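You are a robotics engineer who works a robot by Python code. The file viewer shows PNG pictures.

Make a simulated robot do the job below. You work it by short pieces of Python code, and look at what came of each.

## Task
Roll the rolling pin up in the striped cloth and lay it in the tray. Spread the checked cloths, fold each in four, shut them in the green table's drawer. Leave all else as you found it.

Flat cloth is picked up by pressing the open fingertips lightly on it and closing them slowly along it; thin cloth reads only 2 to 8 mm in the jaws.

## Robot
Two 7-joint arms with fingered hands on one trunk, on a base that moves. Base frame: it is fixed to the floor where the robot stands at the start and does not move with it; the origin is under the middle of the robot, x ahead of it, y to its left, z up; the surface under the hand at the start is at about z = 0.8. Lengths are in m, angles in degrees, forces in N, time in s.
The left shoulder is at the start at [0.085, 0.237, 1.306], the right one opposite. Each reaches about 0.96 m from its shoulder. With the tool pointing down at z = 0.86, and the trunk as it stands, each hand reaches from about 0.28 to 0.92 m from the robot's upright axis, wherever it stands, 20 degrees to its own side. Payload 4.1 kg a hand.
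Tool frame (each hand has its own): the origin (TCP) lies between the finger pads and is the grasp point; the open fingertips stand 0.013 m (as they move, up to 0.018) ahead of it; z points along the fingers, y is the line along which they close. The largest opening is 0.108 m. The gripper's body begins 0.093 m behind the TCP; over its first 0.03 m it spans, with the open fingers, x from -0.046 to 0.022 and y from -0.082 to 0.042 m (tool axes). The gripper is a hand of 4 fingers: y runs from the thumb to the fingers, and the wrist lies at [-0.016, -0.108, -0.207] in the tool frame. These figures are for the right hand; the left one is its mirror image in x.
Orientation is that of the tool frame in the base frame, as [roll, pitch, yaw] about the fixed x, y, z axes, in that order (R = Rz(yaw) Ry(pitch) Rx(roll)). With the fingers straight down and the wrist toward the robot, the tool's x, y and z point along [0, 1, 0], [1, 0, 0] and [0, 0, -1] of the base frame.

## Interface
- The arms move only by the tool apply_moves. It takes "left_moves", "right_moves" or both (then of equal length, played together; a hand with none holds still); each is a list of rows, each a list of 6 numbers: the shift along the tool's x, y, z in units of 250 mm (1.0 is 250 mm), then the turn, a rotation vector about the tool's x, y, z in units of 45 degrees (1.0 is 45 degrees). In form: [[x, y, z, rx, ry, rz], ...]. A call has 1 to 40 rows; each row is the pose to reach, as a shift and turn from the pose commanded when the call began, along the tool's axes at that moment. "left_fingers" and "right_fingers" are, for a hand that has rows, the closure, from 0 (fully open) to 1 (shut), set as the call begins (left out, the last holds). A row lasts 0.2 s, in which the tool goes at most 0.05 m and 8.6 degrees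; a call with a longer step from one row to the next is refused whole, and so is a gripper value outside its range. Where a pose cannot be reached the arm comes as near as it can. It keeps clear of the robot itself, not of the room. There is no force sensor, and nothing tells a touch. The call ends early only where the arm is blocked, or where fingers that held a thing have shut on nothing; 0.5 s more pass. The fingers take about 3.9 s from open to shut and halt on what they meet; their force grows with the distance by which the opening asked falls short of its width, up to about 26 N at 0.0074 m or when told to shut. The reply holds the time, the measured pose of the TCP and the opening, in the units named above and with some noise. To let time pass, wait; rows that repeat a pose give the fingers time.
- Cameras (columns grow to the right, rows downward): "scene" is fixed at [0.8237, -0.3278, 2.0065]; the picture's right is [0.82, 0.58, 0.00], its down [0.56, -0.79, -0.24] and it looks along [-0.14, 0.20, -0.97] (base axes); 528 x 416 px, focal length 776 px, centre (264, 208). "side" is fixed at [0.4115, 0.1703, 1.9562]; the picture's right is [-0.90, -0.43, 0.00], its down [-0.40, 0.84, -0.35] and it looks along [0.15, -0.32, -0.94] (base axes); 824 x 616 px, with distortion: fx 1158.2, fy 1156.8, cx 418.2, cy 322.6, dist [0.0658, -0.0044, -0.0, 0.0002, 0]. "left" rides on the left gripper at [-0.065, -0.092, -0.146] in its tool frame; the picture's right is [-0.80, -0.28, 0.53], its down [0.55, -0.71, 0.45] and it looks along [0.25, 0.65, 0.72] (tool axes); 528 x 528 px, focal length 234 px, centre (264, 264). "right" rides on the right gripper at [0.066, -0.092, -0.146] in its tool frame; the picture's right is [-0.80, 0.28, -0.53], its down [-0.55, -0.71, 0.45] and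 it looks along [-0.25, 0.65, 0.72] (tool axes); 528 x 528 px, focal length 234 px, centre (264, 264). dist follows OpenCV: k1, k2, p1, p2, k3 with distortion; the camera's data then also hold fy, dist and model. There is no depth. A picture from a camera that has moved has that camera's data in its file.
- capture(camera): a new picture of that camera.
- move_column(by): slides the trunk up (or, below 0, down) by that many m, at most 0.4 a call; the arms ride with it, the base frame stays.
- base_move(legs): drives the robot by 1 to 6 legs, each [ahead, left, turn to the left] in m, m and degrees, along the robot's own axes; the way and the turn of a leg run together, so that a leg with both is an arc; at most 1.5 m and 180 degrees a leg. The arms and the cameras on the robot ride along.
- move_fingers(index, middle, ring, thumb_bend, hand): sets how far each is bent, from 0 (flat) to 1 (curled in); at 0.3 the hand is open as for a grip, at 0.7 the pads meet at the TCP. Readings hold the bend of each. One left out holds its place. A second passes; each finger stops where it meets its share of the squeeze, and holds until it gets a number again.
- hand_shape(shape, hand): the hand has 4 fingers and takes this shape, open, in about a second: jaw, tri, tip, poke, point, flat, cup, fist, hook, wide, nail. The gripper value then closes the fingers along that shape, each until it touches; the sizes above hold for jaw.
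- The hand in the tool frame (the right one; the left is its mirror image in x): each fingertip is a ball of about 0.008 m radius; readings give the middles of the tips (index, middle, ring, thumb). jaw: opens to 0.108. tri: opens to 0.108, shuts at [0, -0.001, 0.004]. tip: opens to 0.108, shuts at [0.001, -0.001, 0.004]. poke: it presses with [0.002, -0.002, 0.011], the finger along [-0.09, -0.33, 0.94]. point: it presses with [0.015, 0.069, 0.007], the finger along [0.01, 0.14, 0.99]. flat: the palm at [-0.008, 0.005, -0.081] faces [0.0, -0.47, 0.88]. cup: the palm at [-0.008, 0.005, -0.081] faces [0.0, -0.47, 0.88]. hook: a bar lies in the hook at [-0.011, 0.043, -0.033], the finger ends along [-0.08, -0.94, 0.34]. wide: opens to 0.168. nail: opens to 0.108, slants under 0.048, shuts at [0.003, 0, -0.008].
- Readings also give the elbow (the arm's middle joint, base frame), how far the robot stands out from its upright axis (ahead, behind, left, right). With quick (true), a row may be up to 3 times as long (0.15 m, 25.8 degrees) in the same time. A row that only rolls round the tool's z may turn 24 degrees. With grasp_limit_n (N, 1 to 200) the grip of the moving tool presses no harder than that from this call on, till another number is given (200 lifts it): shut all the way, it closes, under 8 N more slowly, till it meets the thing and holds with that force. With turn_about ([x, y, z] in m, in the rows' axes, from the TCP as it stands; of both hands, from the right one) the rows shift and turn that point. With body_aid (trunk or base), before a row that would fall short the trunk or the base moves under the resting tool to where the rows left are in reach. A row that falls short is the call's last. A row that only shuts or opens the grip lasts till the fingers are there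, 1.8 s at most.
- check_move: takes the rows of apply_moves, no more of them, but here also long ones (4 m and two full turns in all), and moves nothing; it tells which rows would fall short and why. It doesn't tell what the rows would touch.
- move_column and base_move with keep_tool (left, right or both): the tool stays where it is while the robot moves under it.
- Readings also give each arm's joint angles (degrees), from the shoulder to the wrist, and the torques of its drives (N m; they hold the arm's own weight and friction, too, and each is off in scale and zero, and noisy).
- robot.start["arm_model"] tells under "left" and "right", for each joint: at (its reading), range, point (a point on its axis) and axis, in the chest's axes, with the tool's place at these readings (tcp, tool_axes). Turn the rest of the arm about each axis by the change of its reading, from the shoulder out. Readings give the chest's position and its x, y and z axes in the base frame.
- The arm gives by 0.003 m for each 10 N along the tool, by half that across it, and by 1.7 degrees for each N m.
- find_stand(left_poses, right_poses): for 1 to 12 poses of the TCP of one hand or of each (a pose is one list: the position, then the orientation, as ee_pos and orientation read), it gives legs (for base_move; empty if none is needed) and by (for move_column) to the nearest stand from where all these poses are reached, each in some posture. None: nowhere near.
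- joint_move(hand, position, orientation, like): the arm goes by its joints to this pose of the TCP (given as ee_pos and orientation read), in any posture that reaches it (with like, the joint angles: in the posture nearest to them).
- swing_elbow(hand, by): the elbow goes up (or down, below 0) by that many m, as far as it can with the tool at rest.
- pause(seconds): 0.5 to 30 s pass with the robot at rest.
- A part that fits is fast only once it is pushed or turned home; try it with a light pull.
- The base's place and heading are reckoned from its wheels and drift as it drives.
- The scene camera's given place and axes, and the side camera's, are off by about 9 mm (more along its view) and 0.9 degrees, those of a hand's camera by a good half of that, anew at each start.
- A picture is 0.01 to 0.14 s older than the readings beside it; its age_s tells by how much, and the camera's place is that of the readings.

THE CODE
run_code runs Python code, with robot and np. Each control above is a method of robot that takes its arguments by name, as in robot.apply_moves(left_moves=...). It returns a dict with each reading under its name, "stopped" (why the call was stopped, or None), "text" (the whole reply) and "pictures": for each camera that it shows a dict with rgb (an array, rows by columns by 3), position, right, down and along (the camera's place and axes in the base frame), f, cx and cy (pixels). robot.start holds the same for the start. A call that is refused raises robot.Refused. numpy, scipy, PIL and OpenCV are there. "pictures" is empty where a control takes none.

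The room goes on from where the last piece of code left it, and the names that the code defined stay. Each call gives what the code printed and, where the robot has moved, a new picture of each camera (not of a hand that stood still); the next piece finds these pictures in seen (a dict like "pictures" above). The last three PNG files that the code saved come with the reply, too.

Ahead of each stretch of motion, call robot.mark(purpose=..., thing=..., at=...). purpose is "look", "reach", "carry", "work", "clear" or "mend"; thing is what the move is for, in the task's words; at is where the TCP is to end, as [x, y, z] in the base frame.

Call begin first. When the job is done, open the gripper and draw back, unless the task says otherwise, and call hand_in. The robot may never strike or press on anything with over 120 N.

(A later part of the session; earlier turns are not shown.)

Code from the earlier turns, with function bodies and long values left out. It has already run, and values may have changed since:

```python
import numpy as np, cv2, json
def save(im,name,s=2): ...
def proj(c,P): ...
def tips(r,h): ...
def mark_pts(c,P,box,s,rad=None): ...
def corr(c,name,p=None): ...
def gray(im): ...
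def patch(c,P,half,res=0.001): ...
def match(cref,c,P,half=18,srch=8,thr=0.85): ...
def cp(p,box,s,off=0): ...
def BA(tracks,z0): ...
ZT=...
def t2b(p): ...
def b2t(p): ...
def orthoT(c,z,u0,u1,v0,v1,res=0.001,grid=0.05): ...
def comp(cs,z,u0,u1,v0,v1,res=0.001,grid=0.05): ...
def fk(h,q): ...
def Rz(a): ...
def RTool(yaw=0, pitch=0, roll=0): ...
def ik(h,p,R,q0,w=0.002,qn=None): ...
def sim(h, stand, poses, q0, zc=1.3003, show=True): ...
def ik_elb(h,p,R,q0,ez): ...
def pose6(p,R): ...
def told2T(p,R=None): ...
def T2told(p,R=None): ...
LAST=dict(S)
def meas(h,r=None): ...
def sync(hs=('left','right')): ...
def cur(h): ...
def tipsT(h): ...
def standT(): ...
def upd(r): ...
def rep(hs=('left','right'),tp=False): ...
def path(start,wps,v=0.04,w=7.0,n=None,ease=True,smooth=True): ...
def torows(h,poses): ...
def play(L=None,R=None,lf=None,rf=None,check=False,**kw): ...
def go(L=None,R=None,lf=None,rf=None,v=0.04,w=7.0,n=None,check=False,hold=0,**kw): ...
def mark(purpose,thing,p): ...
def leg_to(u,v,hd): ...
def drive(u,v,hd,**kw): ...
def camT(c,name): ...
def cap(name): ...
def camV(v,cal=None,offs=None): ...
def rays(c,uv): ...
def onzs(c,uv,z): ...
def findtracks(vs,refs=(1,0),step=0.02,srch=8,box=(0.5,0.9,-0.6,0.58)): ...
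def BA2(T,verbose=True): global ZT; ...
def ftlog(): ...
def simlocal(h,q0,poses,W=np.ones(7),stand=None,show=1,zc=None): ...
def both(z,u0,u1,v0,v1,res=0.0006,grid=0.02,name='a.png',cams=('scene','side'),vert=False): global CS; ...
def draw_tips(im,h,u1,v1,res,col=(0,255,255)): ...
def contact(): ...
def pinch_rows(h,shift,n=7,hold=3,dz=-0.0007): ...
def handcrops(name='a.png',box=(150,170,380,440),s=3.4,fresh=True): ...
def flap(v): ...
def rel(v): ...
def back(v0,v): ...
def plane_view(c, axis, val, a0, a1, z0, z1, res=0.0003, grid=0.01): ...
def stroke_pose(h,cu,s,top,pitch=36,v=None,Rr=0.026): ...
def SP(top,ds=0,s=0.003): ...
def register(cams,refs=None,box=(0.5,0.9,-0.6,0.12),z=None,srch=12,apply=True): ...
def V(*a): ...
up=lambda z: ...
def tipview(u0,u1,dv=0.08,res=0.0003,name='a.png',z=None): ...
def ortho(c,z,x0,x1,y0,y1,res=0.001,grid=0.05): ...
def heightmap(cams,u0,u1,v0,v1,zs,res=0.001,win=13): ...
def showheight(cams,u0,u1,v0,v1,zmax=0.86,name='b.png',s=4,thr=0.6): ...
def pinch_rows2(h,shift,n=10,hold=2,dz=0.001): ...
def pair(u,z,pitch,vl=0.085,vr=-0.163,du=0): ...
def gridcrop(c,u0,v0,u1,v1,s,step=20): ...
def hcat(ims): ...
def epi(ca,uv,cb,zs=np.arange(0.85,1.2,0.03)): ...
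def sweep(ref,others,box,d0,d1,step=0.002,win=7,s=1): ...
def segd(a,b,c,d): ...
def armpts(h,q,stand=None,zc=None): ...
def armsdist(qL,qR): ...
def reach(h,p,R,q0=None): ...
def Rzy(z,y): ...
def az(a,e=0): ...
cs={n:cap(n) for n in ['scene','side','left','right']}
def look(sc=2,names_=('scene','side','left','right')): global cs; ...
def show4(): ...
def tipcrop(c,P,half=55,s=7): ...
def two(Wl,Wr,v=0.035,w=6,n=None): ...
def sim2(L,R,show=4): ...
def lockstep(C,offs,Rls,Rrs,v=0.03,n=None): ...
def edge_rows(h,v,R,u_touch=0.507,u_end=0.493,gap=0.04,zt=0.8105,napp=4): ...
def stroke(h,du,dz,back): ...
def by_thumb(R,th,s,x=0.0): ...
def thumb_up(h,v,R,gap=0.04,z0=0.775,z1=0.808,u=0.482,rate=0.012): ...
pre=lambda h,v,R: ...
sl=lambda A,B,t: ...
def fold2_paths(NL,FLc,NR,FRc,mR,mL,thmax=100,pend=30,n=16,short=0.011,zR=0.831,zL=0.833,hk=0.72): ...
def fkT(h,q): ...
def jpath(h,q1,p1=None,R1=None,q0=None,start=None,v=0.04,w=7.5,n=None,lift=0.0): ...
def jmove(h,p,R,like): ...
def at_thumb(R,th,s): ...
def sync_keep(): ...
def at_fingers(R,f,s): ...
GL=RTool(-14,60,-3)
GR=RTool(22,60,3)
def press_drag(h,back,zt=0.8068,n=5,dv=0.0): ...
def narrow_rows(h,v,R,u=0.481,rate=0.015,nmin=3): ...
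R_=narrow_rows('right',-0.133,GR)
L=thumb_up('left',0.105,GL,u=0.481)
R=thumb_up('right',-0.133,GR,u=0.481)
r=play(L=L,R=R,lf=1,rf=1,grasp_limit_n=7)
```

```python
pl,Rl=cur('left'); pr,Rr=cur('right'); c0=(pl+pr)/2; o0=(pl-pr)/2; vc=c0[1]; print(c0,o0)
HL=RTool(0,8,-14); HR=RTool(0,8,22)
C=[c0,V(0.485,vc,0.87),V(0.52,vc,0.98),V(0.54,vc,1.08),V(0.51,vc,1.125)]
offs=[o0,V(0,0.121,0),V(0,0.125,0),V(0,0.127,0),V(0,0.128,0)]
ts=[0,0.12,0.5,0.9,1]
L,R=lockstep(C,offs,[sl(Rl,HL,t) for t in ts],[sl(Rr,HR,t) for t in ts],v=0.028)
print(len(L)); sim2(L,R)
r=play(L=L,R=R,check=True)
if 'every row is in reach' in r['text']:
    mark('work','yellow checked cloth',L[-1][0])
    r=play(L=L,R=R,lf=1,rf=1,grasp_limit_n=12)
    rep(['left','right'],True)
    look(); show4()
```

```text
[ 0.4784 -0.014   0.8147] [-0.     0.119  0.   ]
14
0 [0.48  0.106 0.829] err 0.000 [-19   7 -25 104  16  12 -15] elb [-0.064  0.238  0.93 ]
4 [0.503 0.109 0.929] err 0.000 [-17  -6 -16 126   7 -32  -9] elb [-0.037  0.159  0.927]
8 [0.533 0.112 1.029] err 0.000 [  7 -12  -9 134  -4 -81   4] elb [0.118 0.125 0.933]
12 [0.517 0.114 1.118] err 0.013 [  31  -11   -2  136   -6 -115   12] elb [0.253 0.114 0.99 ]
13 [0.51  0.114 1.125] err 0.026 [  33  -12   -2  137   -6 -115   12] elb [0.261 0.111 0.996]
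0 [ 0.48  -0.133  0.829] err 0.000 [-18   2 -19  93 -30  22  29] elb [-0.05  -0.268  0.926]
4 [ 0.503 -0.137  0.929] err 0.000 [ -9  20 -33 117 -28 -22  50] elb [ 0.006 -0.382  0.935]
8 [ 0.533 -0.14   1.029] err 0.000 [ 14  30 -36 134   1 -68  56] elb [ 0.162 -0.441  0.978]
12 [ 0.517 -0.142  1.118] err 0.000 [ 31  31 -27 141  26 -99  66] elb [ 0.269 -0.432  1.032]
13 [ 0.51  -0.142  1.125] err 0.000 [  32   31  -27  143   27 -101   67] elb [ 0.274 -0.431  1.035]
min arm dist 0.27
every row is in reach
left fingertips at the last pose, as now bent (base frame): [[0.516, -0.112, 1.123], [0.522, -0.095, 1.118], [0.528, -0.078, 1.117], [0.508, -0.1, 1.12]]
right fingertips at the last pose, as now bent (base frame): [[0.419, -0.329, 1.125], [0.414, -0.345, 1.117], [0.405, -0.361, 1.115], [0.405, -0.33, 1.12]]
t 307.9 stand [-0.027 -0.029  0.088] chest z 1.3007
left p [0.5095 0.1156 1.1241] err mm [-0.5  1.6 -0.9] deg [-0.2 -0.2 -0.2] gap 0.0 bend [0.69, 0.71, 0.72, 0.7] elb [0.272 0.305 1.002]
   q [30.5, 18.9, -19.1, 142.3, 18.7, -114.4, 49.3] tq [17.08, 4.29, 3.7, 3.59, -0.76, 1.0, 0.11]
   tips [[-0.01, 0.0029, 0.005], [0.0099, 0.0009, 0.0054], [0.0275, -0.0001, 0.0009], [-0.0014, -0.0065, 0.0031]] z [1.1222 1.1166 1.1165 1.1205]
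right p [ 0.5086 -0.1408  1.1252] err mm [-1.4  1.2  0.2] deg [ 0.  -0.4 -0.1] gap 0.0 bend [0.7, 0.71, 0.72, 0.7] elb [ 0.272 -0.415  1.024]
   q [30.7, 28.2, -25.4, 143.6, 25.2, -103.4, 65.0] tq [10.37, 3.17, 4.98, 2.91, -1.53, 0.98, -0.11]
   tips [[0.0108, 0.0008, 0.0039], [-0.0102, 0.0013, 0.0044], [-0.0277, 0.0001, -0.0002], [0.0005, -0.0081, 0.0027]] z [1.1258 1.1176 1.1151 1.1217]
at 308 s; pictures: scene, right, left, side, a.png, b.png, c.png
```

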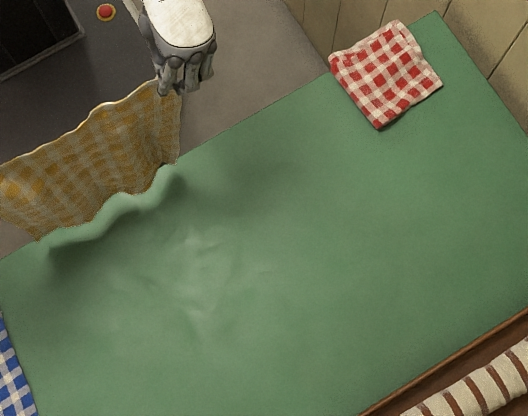

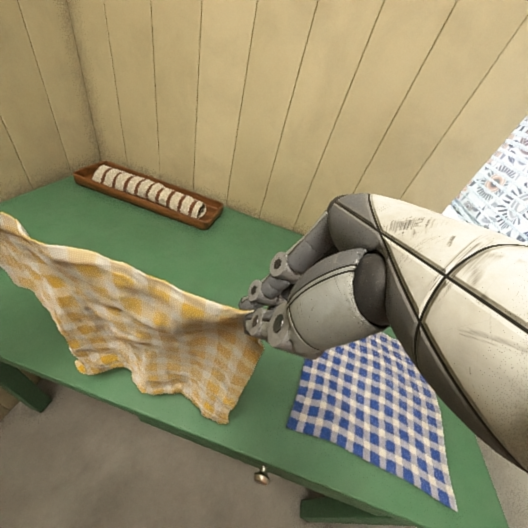

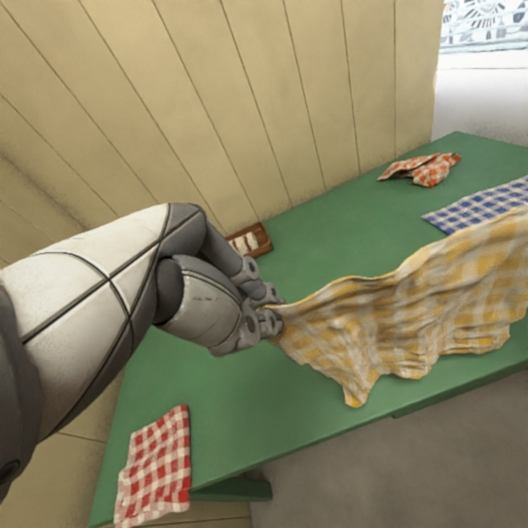

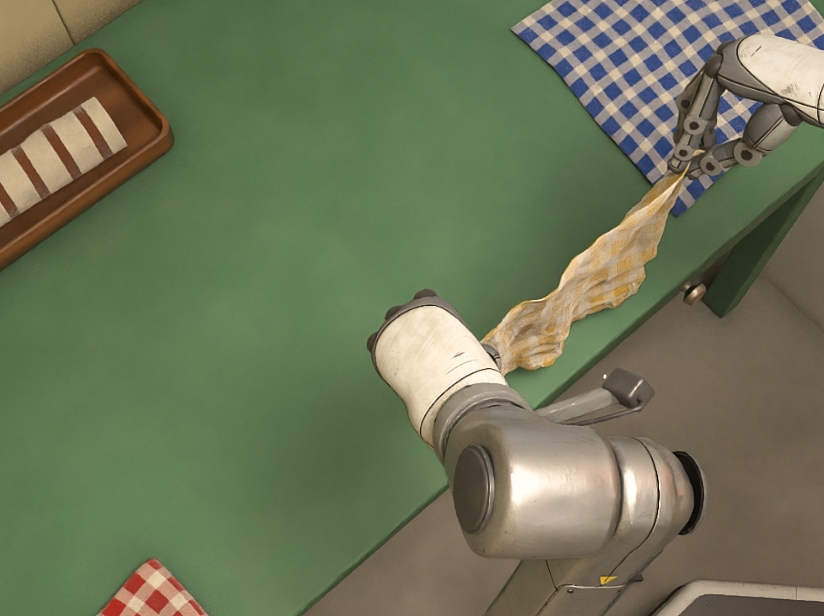

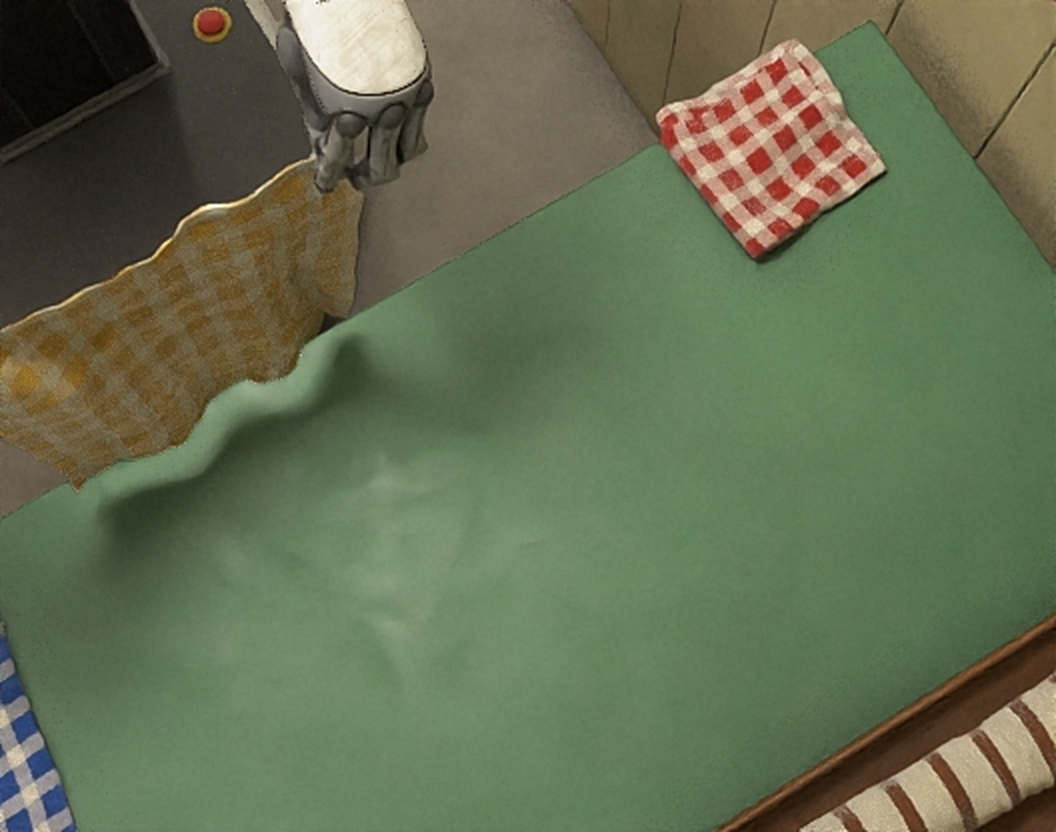

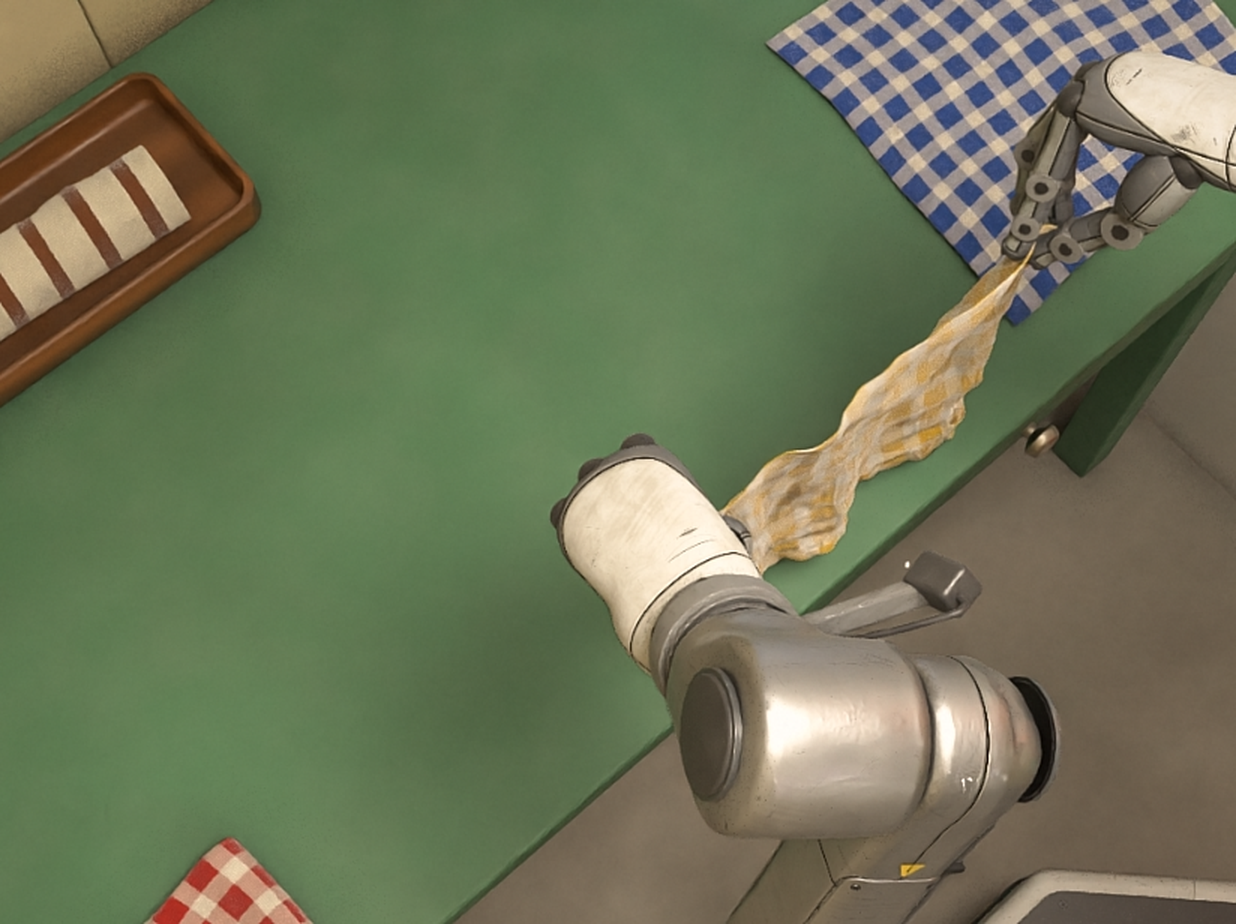

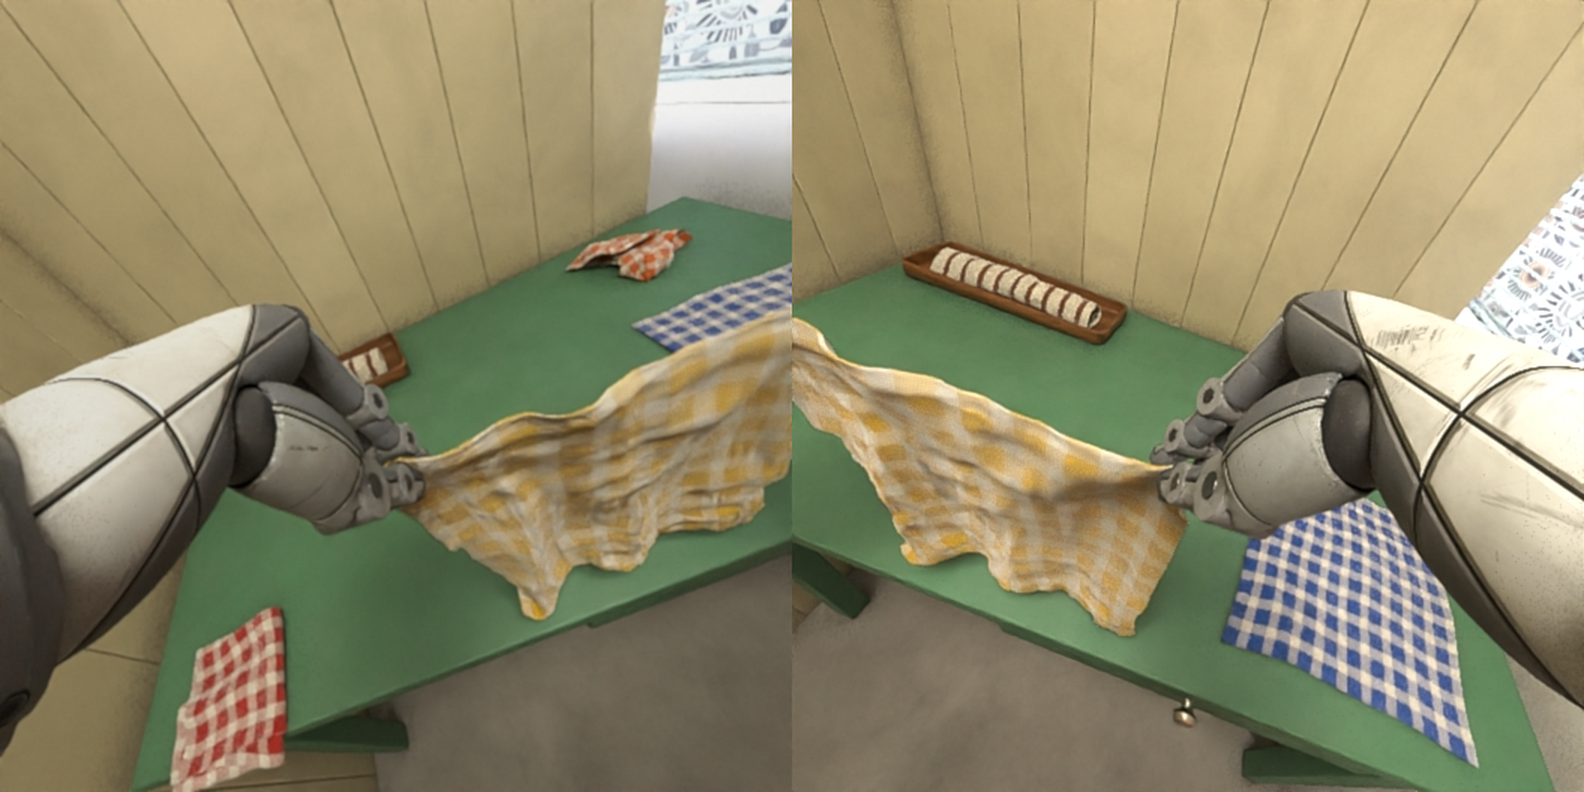

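```python
pl,Rl=cur('left'); pr,Rr=cur('right'); c0=(pl+pr)/2; o0=(pl-pr)/2
C=[c0]+[V(u,vc,z) for u,z in [(0.478,1.07),(0.468,1.005),(0.52,0.945),(0.63,0.87),(0.72,0.832)]]
offs=[o0,V(0,0.130,0)]+[V(0,0.131,0)]*4
pit=[8,0,-5,-8,-8,-3]; rl_=[-14,-22,-24,-20,-16,-14]
L,R=lockstep(C,offs,[RTool(0,p,a) for p,a in zip(pit,rl_)],[RTool(0,p,22) for p in pit],v=0.026)
print(len(L)); sim2(L,R)
r=play(L=L,R=R,check=True)
if 'every row is in reach' in r['text']:
    mark('work','yellow checked cloth',L[-1][0])
    r=play(L=L,R=R)
    rep(['left','right'],True)
    look(); both(ZT,0.42,0.80,-0.22,0.20,name='a.png')
```

```text
19
0 [0.501 0.115 1.114] err 0.000 [  29   18  -18  142   20 -114   50] elb [0.262 0.302 0.996]
4 [0.469 0.117 1.02 ] err 0.000 [  15   16  -15  140   24 -106   47] elb [0.172 0.299 0.949]
8 [0.523 0.117 0.943] err 0.000 [ 16  16 -18 123  22 -96  43] elb [0.179 0.298 0.951]
12 [0.604 0.117 0.885] err 0.000 [ 22  15 -20 103  21 -84  38] elb [0.221 0.289 0.968]
16 [0.693 0.117 0.842] err 0.000 [ 31  14 -22  80  20 -68  34] elb [0.274 0.268 0.996]
18 [0.72  0.117 0.832] err 0.000 [ 34  13 -22  72  20 -63  32] elb [0.292 0.259 1.008]
0 [ 0.501 -0.142  1.114] err 0.000 [  30   28  -25  143   27 -104   65] elb [ 0.264 -0.417  1.02 ]
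4 [ 0.469 -0.145  1.02 ] err 0.000 [  19   28  -29  140   26 -100   64] elb [ 0.201 -0.423  0.985]
8 [ 0.523 -0.145  0.943] err 0.000 [ 19  26 -30 124  27 -88  58] elb [ 0.2   -0.415  0.981]
12 [ 0.604 -0.145  0.885] err 0.000 [ 25  24 -30 104  28 -75  52] elb [ 0.235 -0.394  0.99 ]
16 [ 0.693 -0.145  0.842] err 0.000 [ 33  20 -31  81  30 -60  44] elb [ 0.282 -0.361  1.01 ]
18 [ 0.72  -0.145  0.832] err 0.000 [ 36  19 -32  73  30 -55  42] elb [ 0.299 -0.348  1.02 ]
min arm dist 0.289
every row is in reach
left fingertips at the last pose, as now bent (base frame): [[0.709, -0.194, 0.829], [0.715, -0.175, 0.825], [0.721, -0.159, 0.824], [0.704, -0.182, 0.83]]
right fingertips at the last pose, as now bent (base frame): [[0.612, -0.413, 0.833], [0.604, -0.431, 0.825], [0.596, -0.447, 0.822], [0.6, -0.418, 0.831]]
t 314.7 stand [-0.027 -0.029  0.088] chest z 1.3005
left p [0.7211 0.1164 0.8315] err mm [ 1.1 -0.7 -0.5] deg [-0.   0.1 -0.2] gap 0.0 bend [0.69, 0.71, 0.72, 0.7] elb [0.293 0.269 1.009]
   q [34.6, 14.5, -24.4, 73.2, 21.6, -62.2, 34.1] tq [24.2, 4.14, 3.67, 8.8, -1.2, 0.88, 0.05]
   tips [[-0.01, 0.0029, 0.005], [0.0099, 0.0009, 0.0054], [0.0275, -0.0001, 0.0009], [-0.0014, -0.0065, 0.0031]] z [0.8289 0.8238 0.824  0.8292]
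right p [ 0.7189 -0.145   0.8323] err mm [-1.1 -0.1  0.3] deg [-0.1 -0.4 -0.1] gap 0.0 bend [0.7, 0.71, 0.72, 0.7] elb [ 0.289 -0.327  1.005]
   q [33.4, 14.7, -24.7, 74.5, 26.4, -58.0, 37.0] tq [14.29, 2.85, 4.36, 6.56, -1.36, 0.93, -0.12]
   tips [[0.0101, 0.0025, 0.0034], [-0.0102, 0.0013, 0.0044], [-0.0277, 0.0001, -0.0002], [0.0005, -0.0081, 0.0027]] z [0.8328 0.8244 0.8221 0.8304]
at 315 s; pictures: scene, right, left, side, a.png
```

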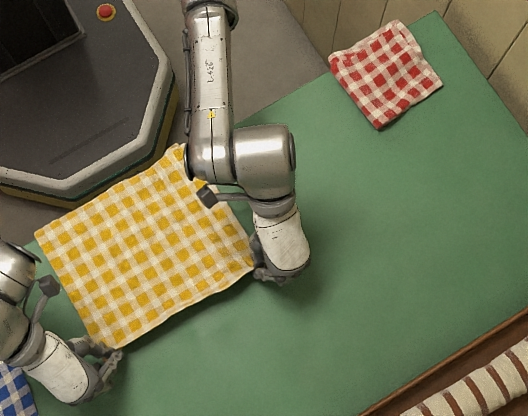

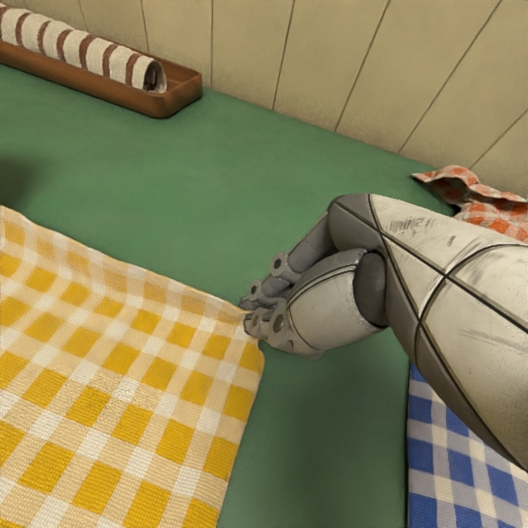

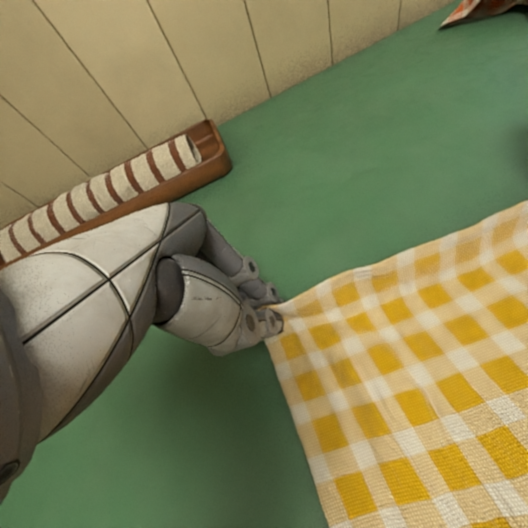

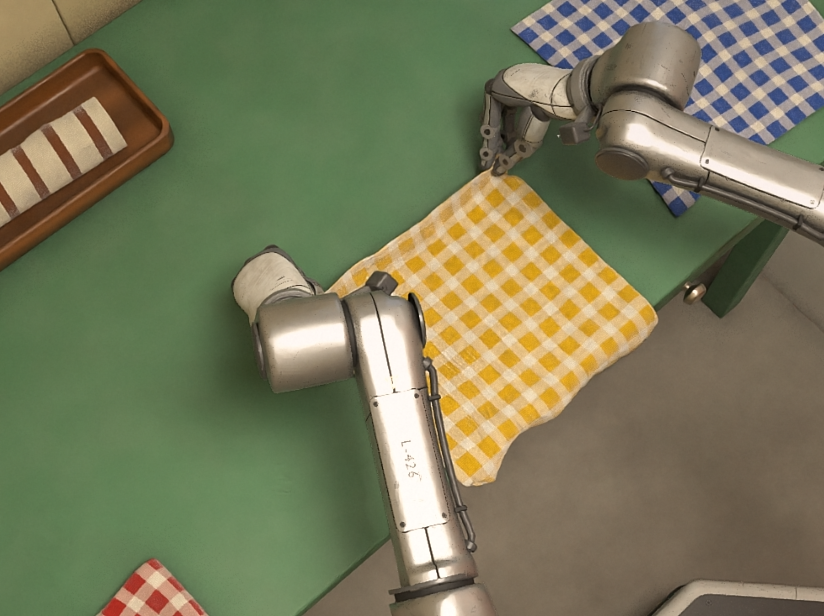

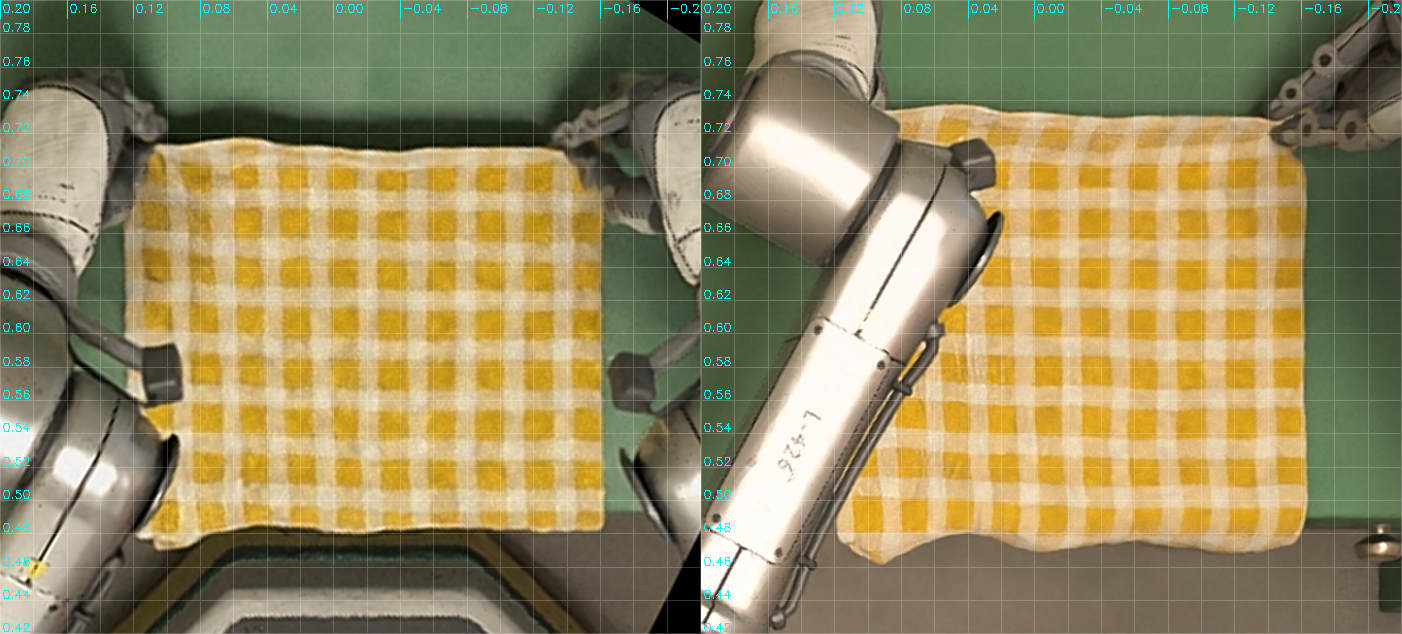

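```python
pl,Rl=cur('left'); pr,Rr=cur('right'); c0=(pl+pr)/2; o0=(pl-pr)/2
L,R=lockstep([c0,V(0.747,vc,0.823)],[o0,o0],[Rl,RTool(0,0,-14)],[Rr,RTool(0,0,22)],n=4)
mark('work','yellow checked cloth',L[-1][0])
r=play(L=L,R=R)
rep(['left','right'],True)
look(); both(ZT,0.42,0.80,-0.22,0.20,name='a.png')
```

```text
t 316.8 stand [-0.027 -0.029  0.088] chest z 1.3005
left p [0.7475 0.1165 0.8232] err mm [ 0.5 -0.6  0.2] deg [-0.2  0.1 -0.3] gap 0.0 bend [0.69, 0.71, 0.72, 0.7] elb [0.306 0.259 1.018]
   q [37.0, 13.5, -24.6, 66.3, 21.4, -55.2, 32.6] tq [24.73, 3.89, 3.53, 8.3, -1.12, 0.83, 0.05]
   tips [[-0.01, 0.0029, 0.005], [0.0099, 0.0009, 0.0054], [0.0275, -0.0001, 0.0009], [-0.0014, -0.0065, 0.0031]] z [0.8208 0.8155 0.8156 0.8205]
right p [ 0.7462 -0.1454  0.8243] err mm [-0.8 -0.4  1.3] deg [-0.2 -0.1 -0. ] gap 0.0 bend [0.7, 0.71, 0.72, 0.7] elb [ 0.304 -0.317  1.015]
   q [36.2, 13.7, -24.9, 67.1, 26.8, -51.6, 34.6] tq [15.3, 2.7, 4.48, 6.15, -1.35, 1.0, -0.13]
   tips [[0.0113, 0.0009, 0.0042], [-0.0102, 0.0013, 0.0044], [-0.0277, 0.0001, -0.0002], [0.0005, -0.0081, 0.0027]] z [0.8246 0.8164 0.8142 0.822 ]
at 317 s; pictures: scene, right, left, side, a.png
```

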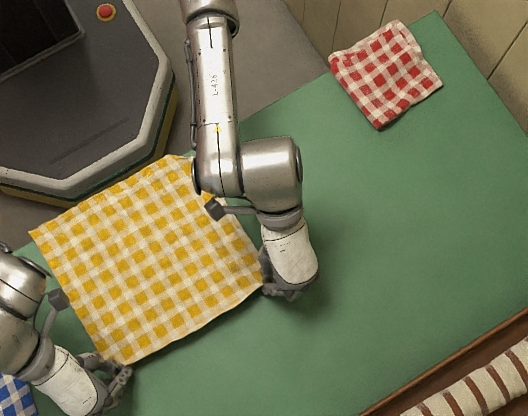

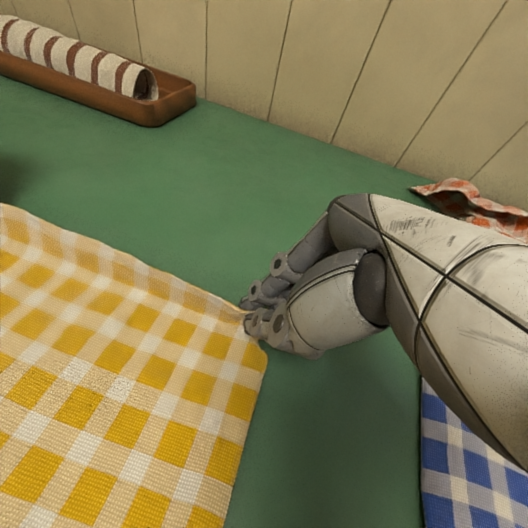

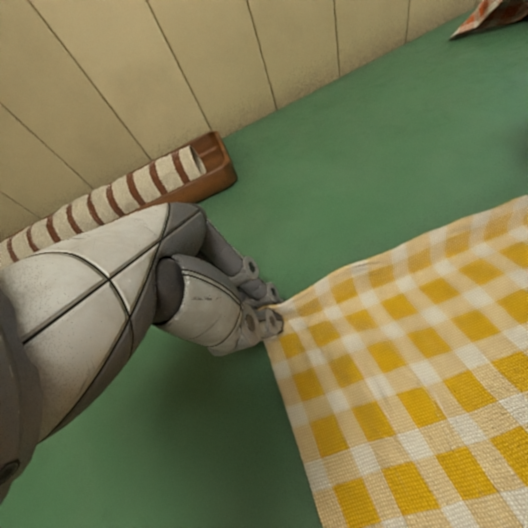

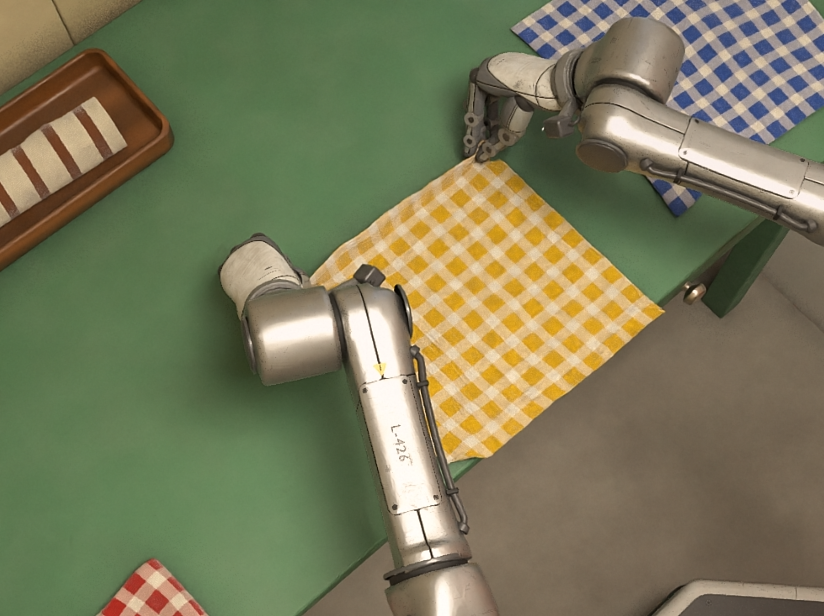

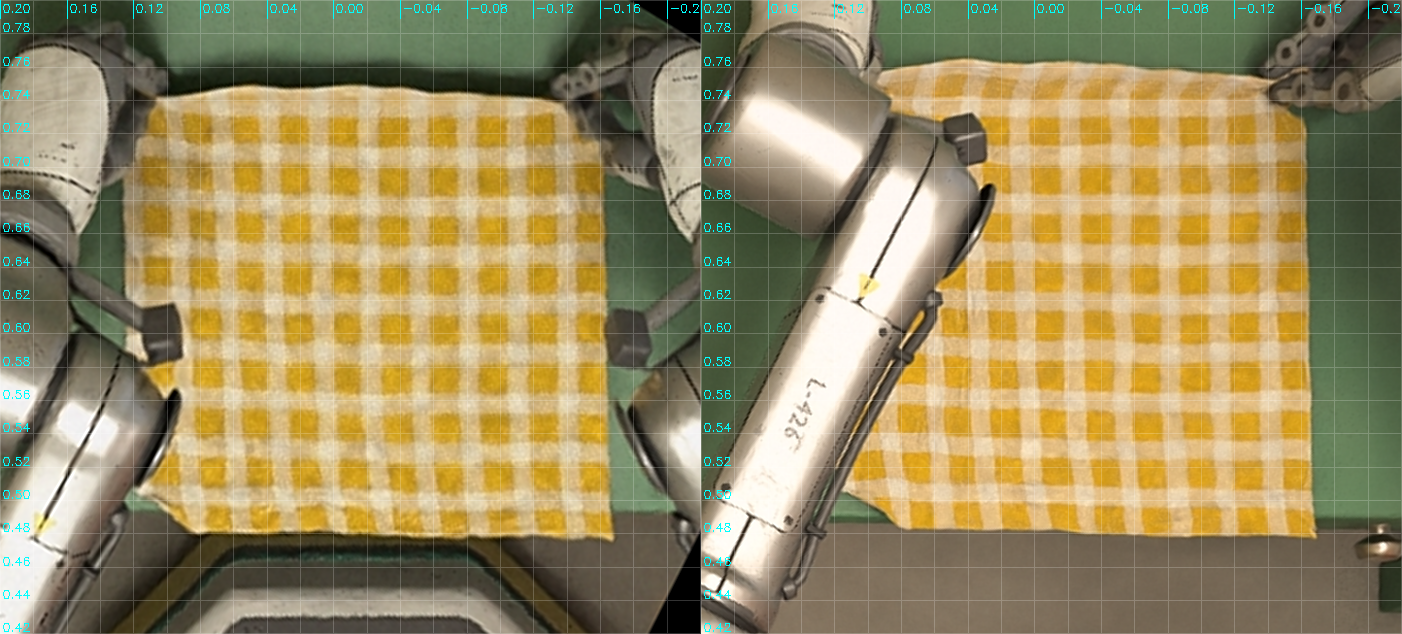

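```python
both(ZT,0.44,0.58,0.02,0.16,res=0.0002,name='a.png')
for k in ['left','right']:
    print(k,proj(cs[k],V(0.495,0.10,0.805)))
```

```text
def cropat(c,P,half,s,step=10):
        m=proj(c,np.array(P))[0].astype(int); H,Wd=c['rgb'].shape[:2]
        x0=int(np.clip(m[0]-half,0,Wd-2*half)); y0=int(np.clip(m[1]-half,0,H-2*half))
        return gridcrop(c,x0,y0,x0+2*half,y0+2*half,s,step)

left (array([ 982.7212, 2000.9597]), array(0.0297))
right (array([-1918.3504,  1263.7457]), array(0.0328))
at 317 s; pictures: a.png
```

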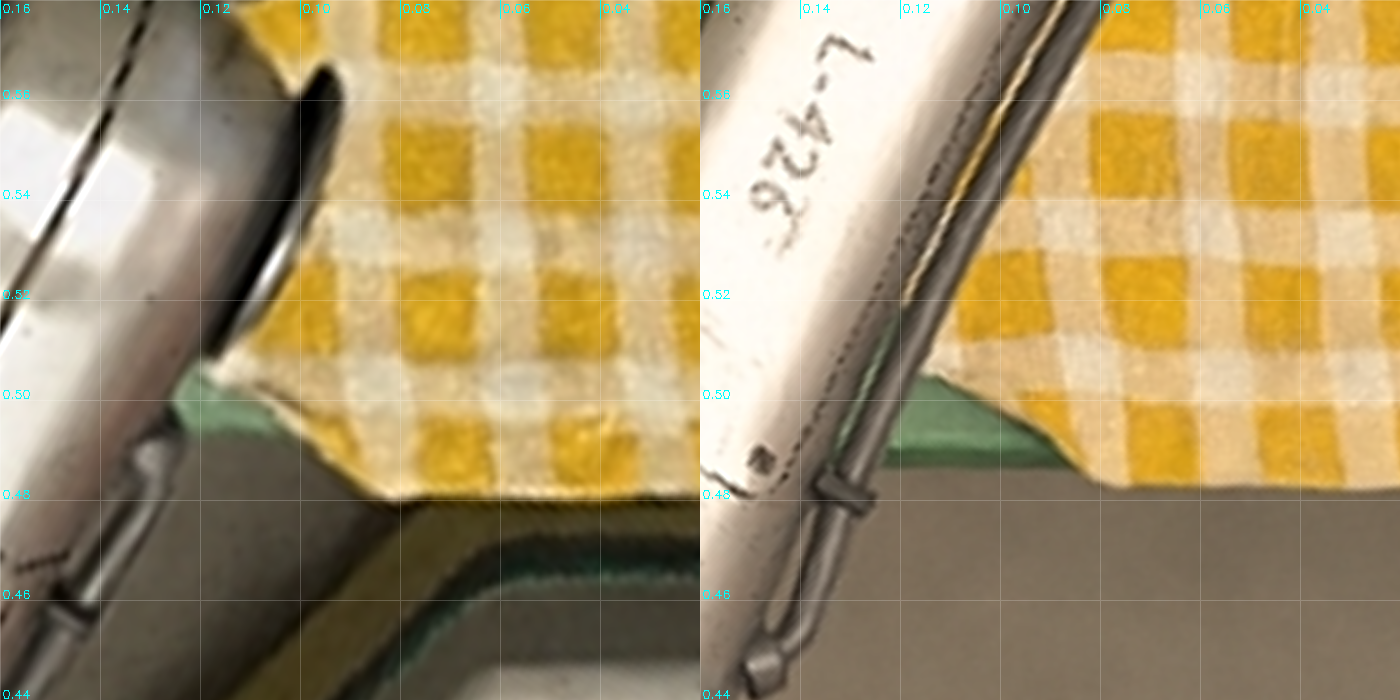

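```python
pl,Rl=cur('left'); pr,Rr=cur('right'); c0=(pl+pr)/2; o0=(pl-pr)/2
vf=-0.018
C=[c0]+[V(u,v_,z) for u,v_,z in [(0.712,vc,0.872),(0.635,vc-0.001,0.908),(0.557,vf,0.878),(0.510,vf,0.842),(0.497,vf,0.829)]]
offs=[o0]+[V(0,0.1305,0)]*5
def fold1_R(yaws,sg):
    pit=[0,8,28,46,54,56]; rol=[22,20,15,10,7,6] if sg<0 else [-14,-13,-11,-8,-6,-6]
    return [RTool(y,p,r_) for y,p,r_ in zip(yaws,pit,rol)]
for yl,yr in [([0,-2,-8,-14,-14,-14],[0,6,22,30,26,24]),([0,-4,-16,-24,-20,-18],[0,8,26,34,30,26])]:
    L,R=lockstep(C,offs,fold1_R(yl,1),fold1_R(yr,-1),v=0.024)
    print(len(L)); sim2(L,R,show=2)
r=play(L=L,R=R,check=True)
```

```text
15
0 [0.741 0.117 0.835] err 0.000 [ 35  14 -24  70  20 -56  33] elb [0.298 0.264 1.013]
2 [0.714 0.117 0.87 ] err 0.000 [ 29  16 -24  84  15 -58  35] elb [0.264 0.283 0.992]
4 [0.677 0.116 0.896] err 0.000 [ 21  17 -25  97   8 -53  34] elb [0.211 0.301 0.965]
6 [0.634 0.116 0.908] err 0.000 [ 11  18 -25 105   1 -43  32] elb [0.148 0.31  0.944]
8 [0.592 0.114 0.896] err 0.000 [  1  16 -25 108  -6 -28  30] elb [0.079 0.302 0.929]
10 [0.551 0.112 0.875] err 0.000 [ -7  12 -24 105 -12 -10  26] elb [0.018 0.281 0.923]
12 [0.516 0.112 0.847] err 0.000 [-14   7 -21 101 -15   5  20] elb [-0.028  0.243  0.923]
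14 [0.497 0.112 0.829] err 0.000 [-17   5 -20  97 -15  13  18] elb [-0.044  0.23   0.925]
0 [ 0.741 -0.145  0.835] err 0.000 [ 36  14 -25  69  27 -52  34] elb [ 0.299 -0.322  1.014]
2 [ 0.714 -0.144  0.87 ] err 0.000 [ 30  17 -26  83  25 -54  32] elb [ 0.27  -0.347  0.997]
4 [ 0.677 -0.145  0.896] err 0.000 [ 23  21 -27  96  25 -48  26] elb [ 0.226 -0.38   0.979]
6 [ 0.634 -0.145  0.908] err 0.000 [ 16  26 -29 105  27 -37  19] elb [ 0.179 -0.415  0.971]
8 [ 0.592 -0.147  0.896] err 0.000 [  7  27 -30 108  26 -23  12] elb [ 0.121 -0.429  0.96 ]
10 [ 0.551 -0.148  0.875] err 0.000 [  1  29 -33 107  26  -7   5] elb [ 0.073 -0.438  0.957]
12 [ 0.516 -0.148  0.847] err 0.000 [ -7  23 -32 105  21   4  -1] elb [ 0.016 -0.403  0.941]
14 [ 0.497 -0.148  0.829] err 0.000 [-11  19 -31 102  19  11  -5] elb [-0.011 -0.379  0.935]
min arm dist 0.29
15
0 [0.741 0.117 0.835] err 0.000 [ 35  14 -24  70  20 -56  33] elb [0.298 0.265 1.013]
2 [0.714 0.117 0.871] err 0.000 [ 30  17 -25  84  17 -58  33] elb [0.265 0.288 0.993]
4 [0.677 0.116 0.895] err 0.000 [ 22  20 -25  97  15 -52  29] elb [0.216 0.315 0.972]
6 [0.636 0.116 0.908] err 0.000 [ 13  23 -26 106  14 -41  24] elb [0.161 0.339 0.958]
8 [0.593 0.114 0.897] err 0.000 [  4  23 -27 109  12 -26  19] elb [0.099 0.347 0.945]
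10 [0.552 0.112 0.875] err 0.000 [ -3  23 -28 107  11  -8  13] elb [0.044 0.348 0.941]
12 [0.516 0.112 0.847] err 0.000 [-11  16 -26 104   6   4   7] elb [-0.011  0.305  0.931]
14 [0.497 0.112 0.829] err 0.000 [-15  13 -25 100   5  11   4] elb [-0.034  0.281  0.929]
0 [ 0.741 -0.145  0.835] err 0.000 [ 36  14 -25  69  27 -52  33] elb [ 0.299 -0.323  1.014]
2 [ 0.714 -0.144  0.871] err 0.000 [ 31  18 -26  83  28 -53  30] elb [ 0.272 -0.352  1.   ]
4 [ 0.677 -0.145  0.895] err 0.000 [ 24  22 -27  95  30 -47  23] elb [ 0.231 -0.387  0.985]
6 [ 0.636 -0.145  0.908] err 0.000 [ 18  28 -29 104  35 -37  13] elb [ 0.189 -0.426  0.981]
8 [ 0.593 -0.147  0.897] err 0.000 [ 10  30 -31 108  36 -23   6] elb [ 0.135 -0.445  0.971]
10 [ 0.552 -0.148  0.875] err 0.000 [  4  34 -36 108  39  -5  -3] elb [ 0.093 -0.466  0.975]
12 [ 0.516 -0.148  0.847] err 0.000 [ -4  29 -36 106  34   5  -9] elb [ 0.039 -0.44   0.956]
14 [ 0.497 -0.148  0.829] err 0.000 [ -9  23 -34 104  32  11 -14] elb [ 0.001 -0.405  0.943]
min arm dist 0.291
every row is in reach
left fingertips at the last pose, as now bent (base frame): [[0.501, -0.11, 0.829], [0.515, -0.095, 0.826], [0.525, -0.081, 0.826], [0.502, -0.099, 0.821]]
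right fingertips at the last pose, as now bent (base frame): [[0.403, -0.327, 0.828], [0.406, -0.347, 0.827], [0.404, -0.366, 0.828], [0.398, -0.337, 0.821]]
at 317 s; pictures: scene, side
```

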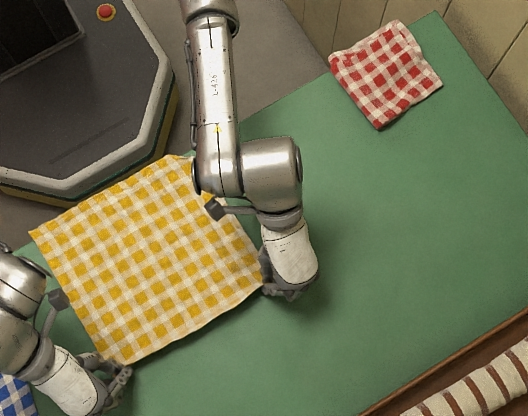

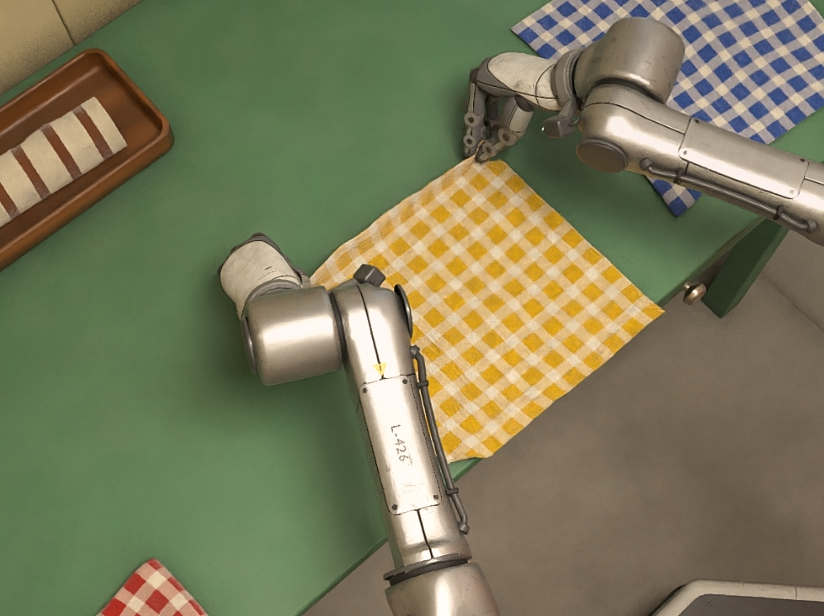

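```python
L,R=lockstep(C,offs,fold1_R([0,-3,-12,-19,-17,-15],1),fold1_R([0,7,24,32,28,24],-1),v=0.024)
r=play(L=L,R=R,check=True)
if 'every row is in reach' in r['text']:
    mark('work','yellow checked cloth',L[-1][0])
    r=play(L=L,R=R)
    rep(['left','right'],True)
    look(); both(ZT+0.004,0.42,0.70,-0.22,0.20,name='a.png')
```

```text
every row is in reach
left fingertips at the last pose, as now bent (base frame): [[0.502, -0.11, 0.829], [0.515, -0.095, 0.826], [0.524, -0.08, 0.826], [0.502, -0.099, 0.821]]
right fingertips at the last pose, as now bent (base frame): [[0.403, -0.327, 0.828], [0.406, -0.348, 0.827], [0.403, -0.366, 0.828], [0.398, -0.337, 0.821]]
t 320.4 stand [-0.027 -0.029  0.088] chest z 1.3005
left p [0.4975 0.1121 0.8283] err mm [ 0.5 -0.4 -0.7] deg [-0.1 -0.  -0.2] gap 0.0 bend [0.7, 0.71, 0.72, 0.7] elb [-0.042  0.25   0.926]
   q [-16.1, 8.2, -22.7, 98.9, -3.5, 12.1, 8.8] tq [4.4, 1.14, 0.63, 9.43, -0.93, 1.19, 0.22]
   tips [[-0.0077, 0.0034, 0.0054], [0.0099, 0.0009, 0.0054], [0.0275, -0.0001, 0.0009], [-0.0014, -0.0065, 0.0031]] z [0.8286 0.8255 0.8261 0.8213]
right p [ 0.4958 -0.1488  0.8296] err mm [-1.2 -0.3  0.6] deg [ 0.  -0.2 -0.3] gap 0.0 bend [0.7, 0.71, 0.72, 0.7] elb [-0.013 -0.379  0.936]
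   q [-11.8, 19.6, -31.4, 103.3, 22.6, 10.5, -8.6] tq [3.25, 1.84, 3.4, 6.66, -1.46, 1.3, -0.06]
   tips [[0.0097, 0.0008, 0.004], [-0.0096, 0.0004, 0.0053], [-0.0277, 0.0001, -0.0002], [0.0013, -0.0075, 0.0038]] z [0.8286 0.8264 0.8282 0.8213]
at 320 s; pictures: scene, right, left, side, a.png
```

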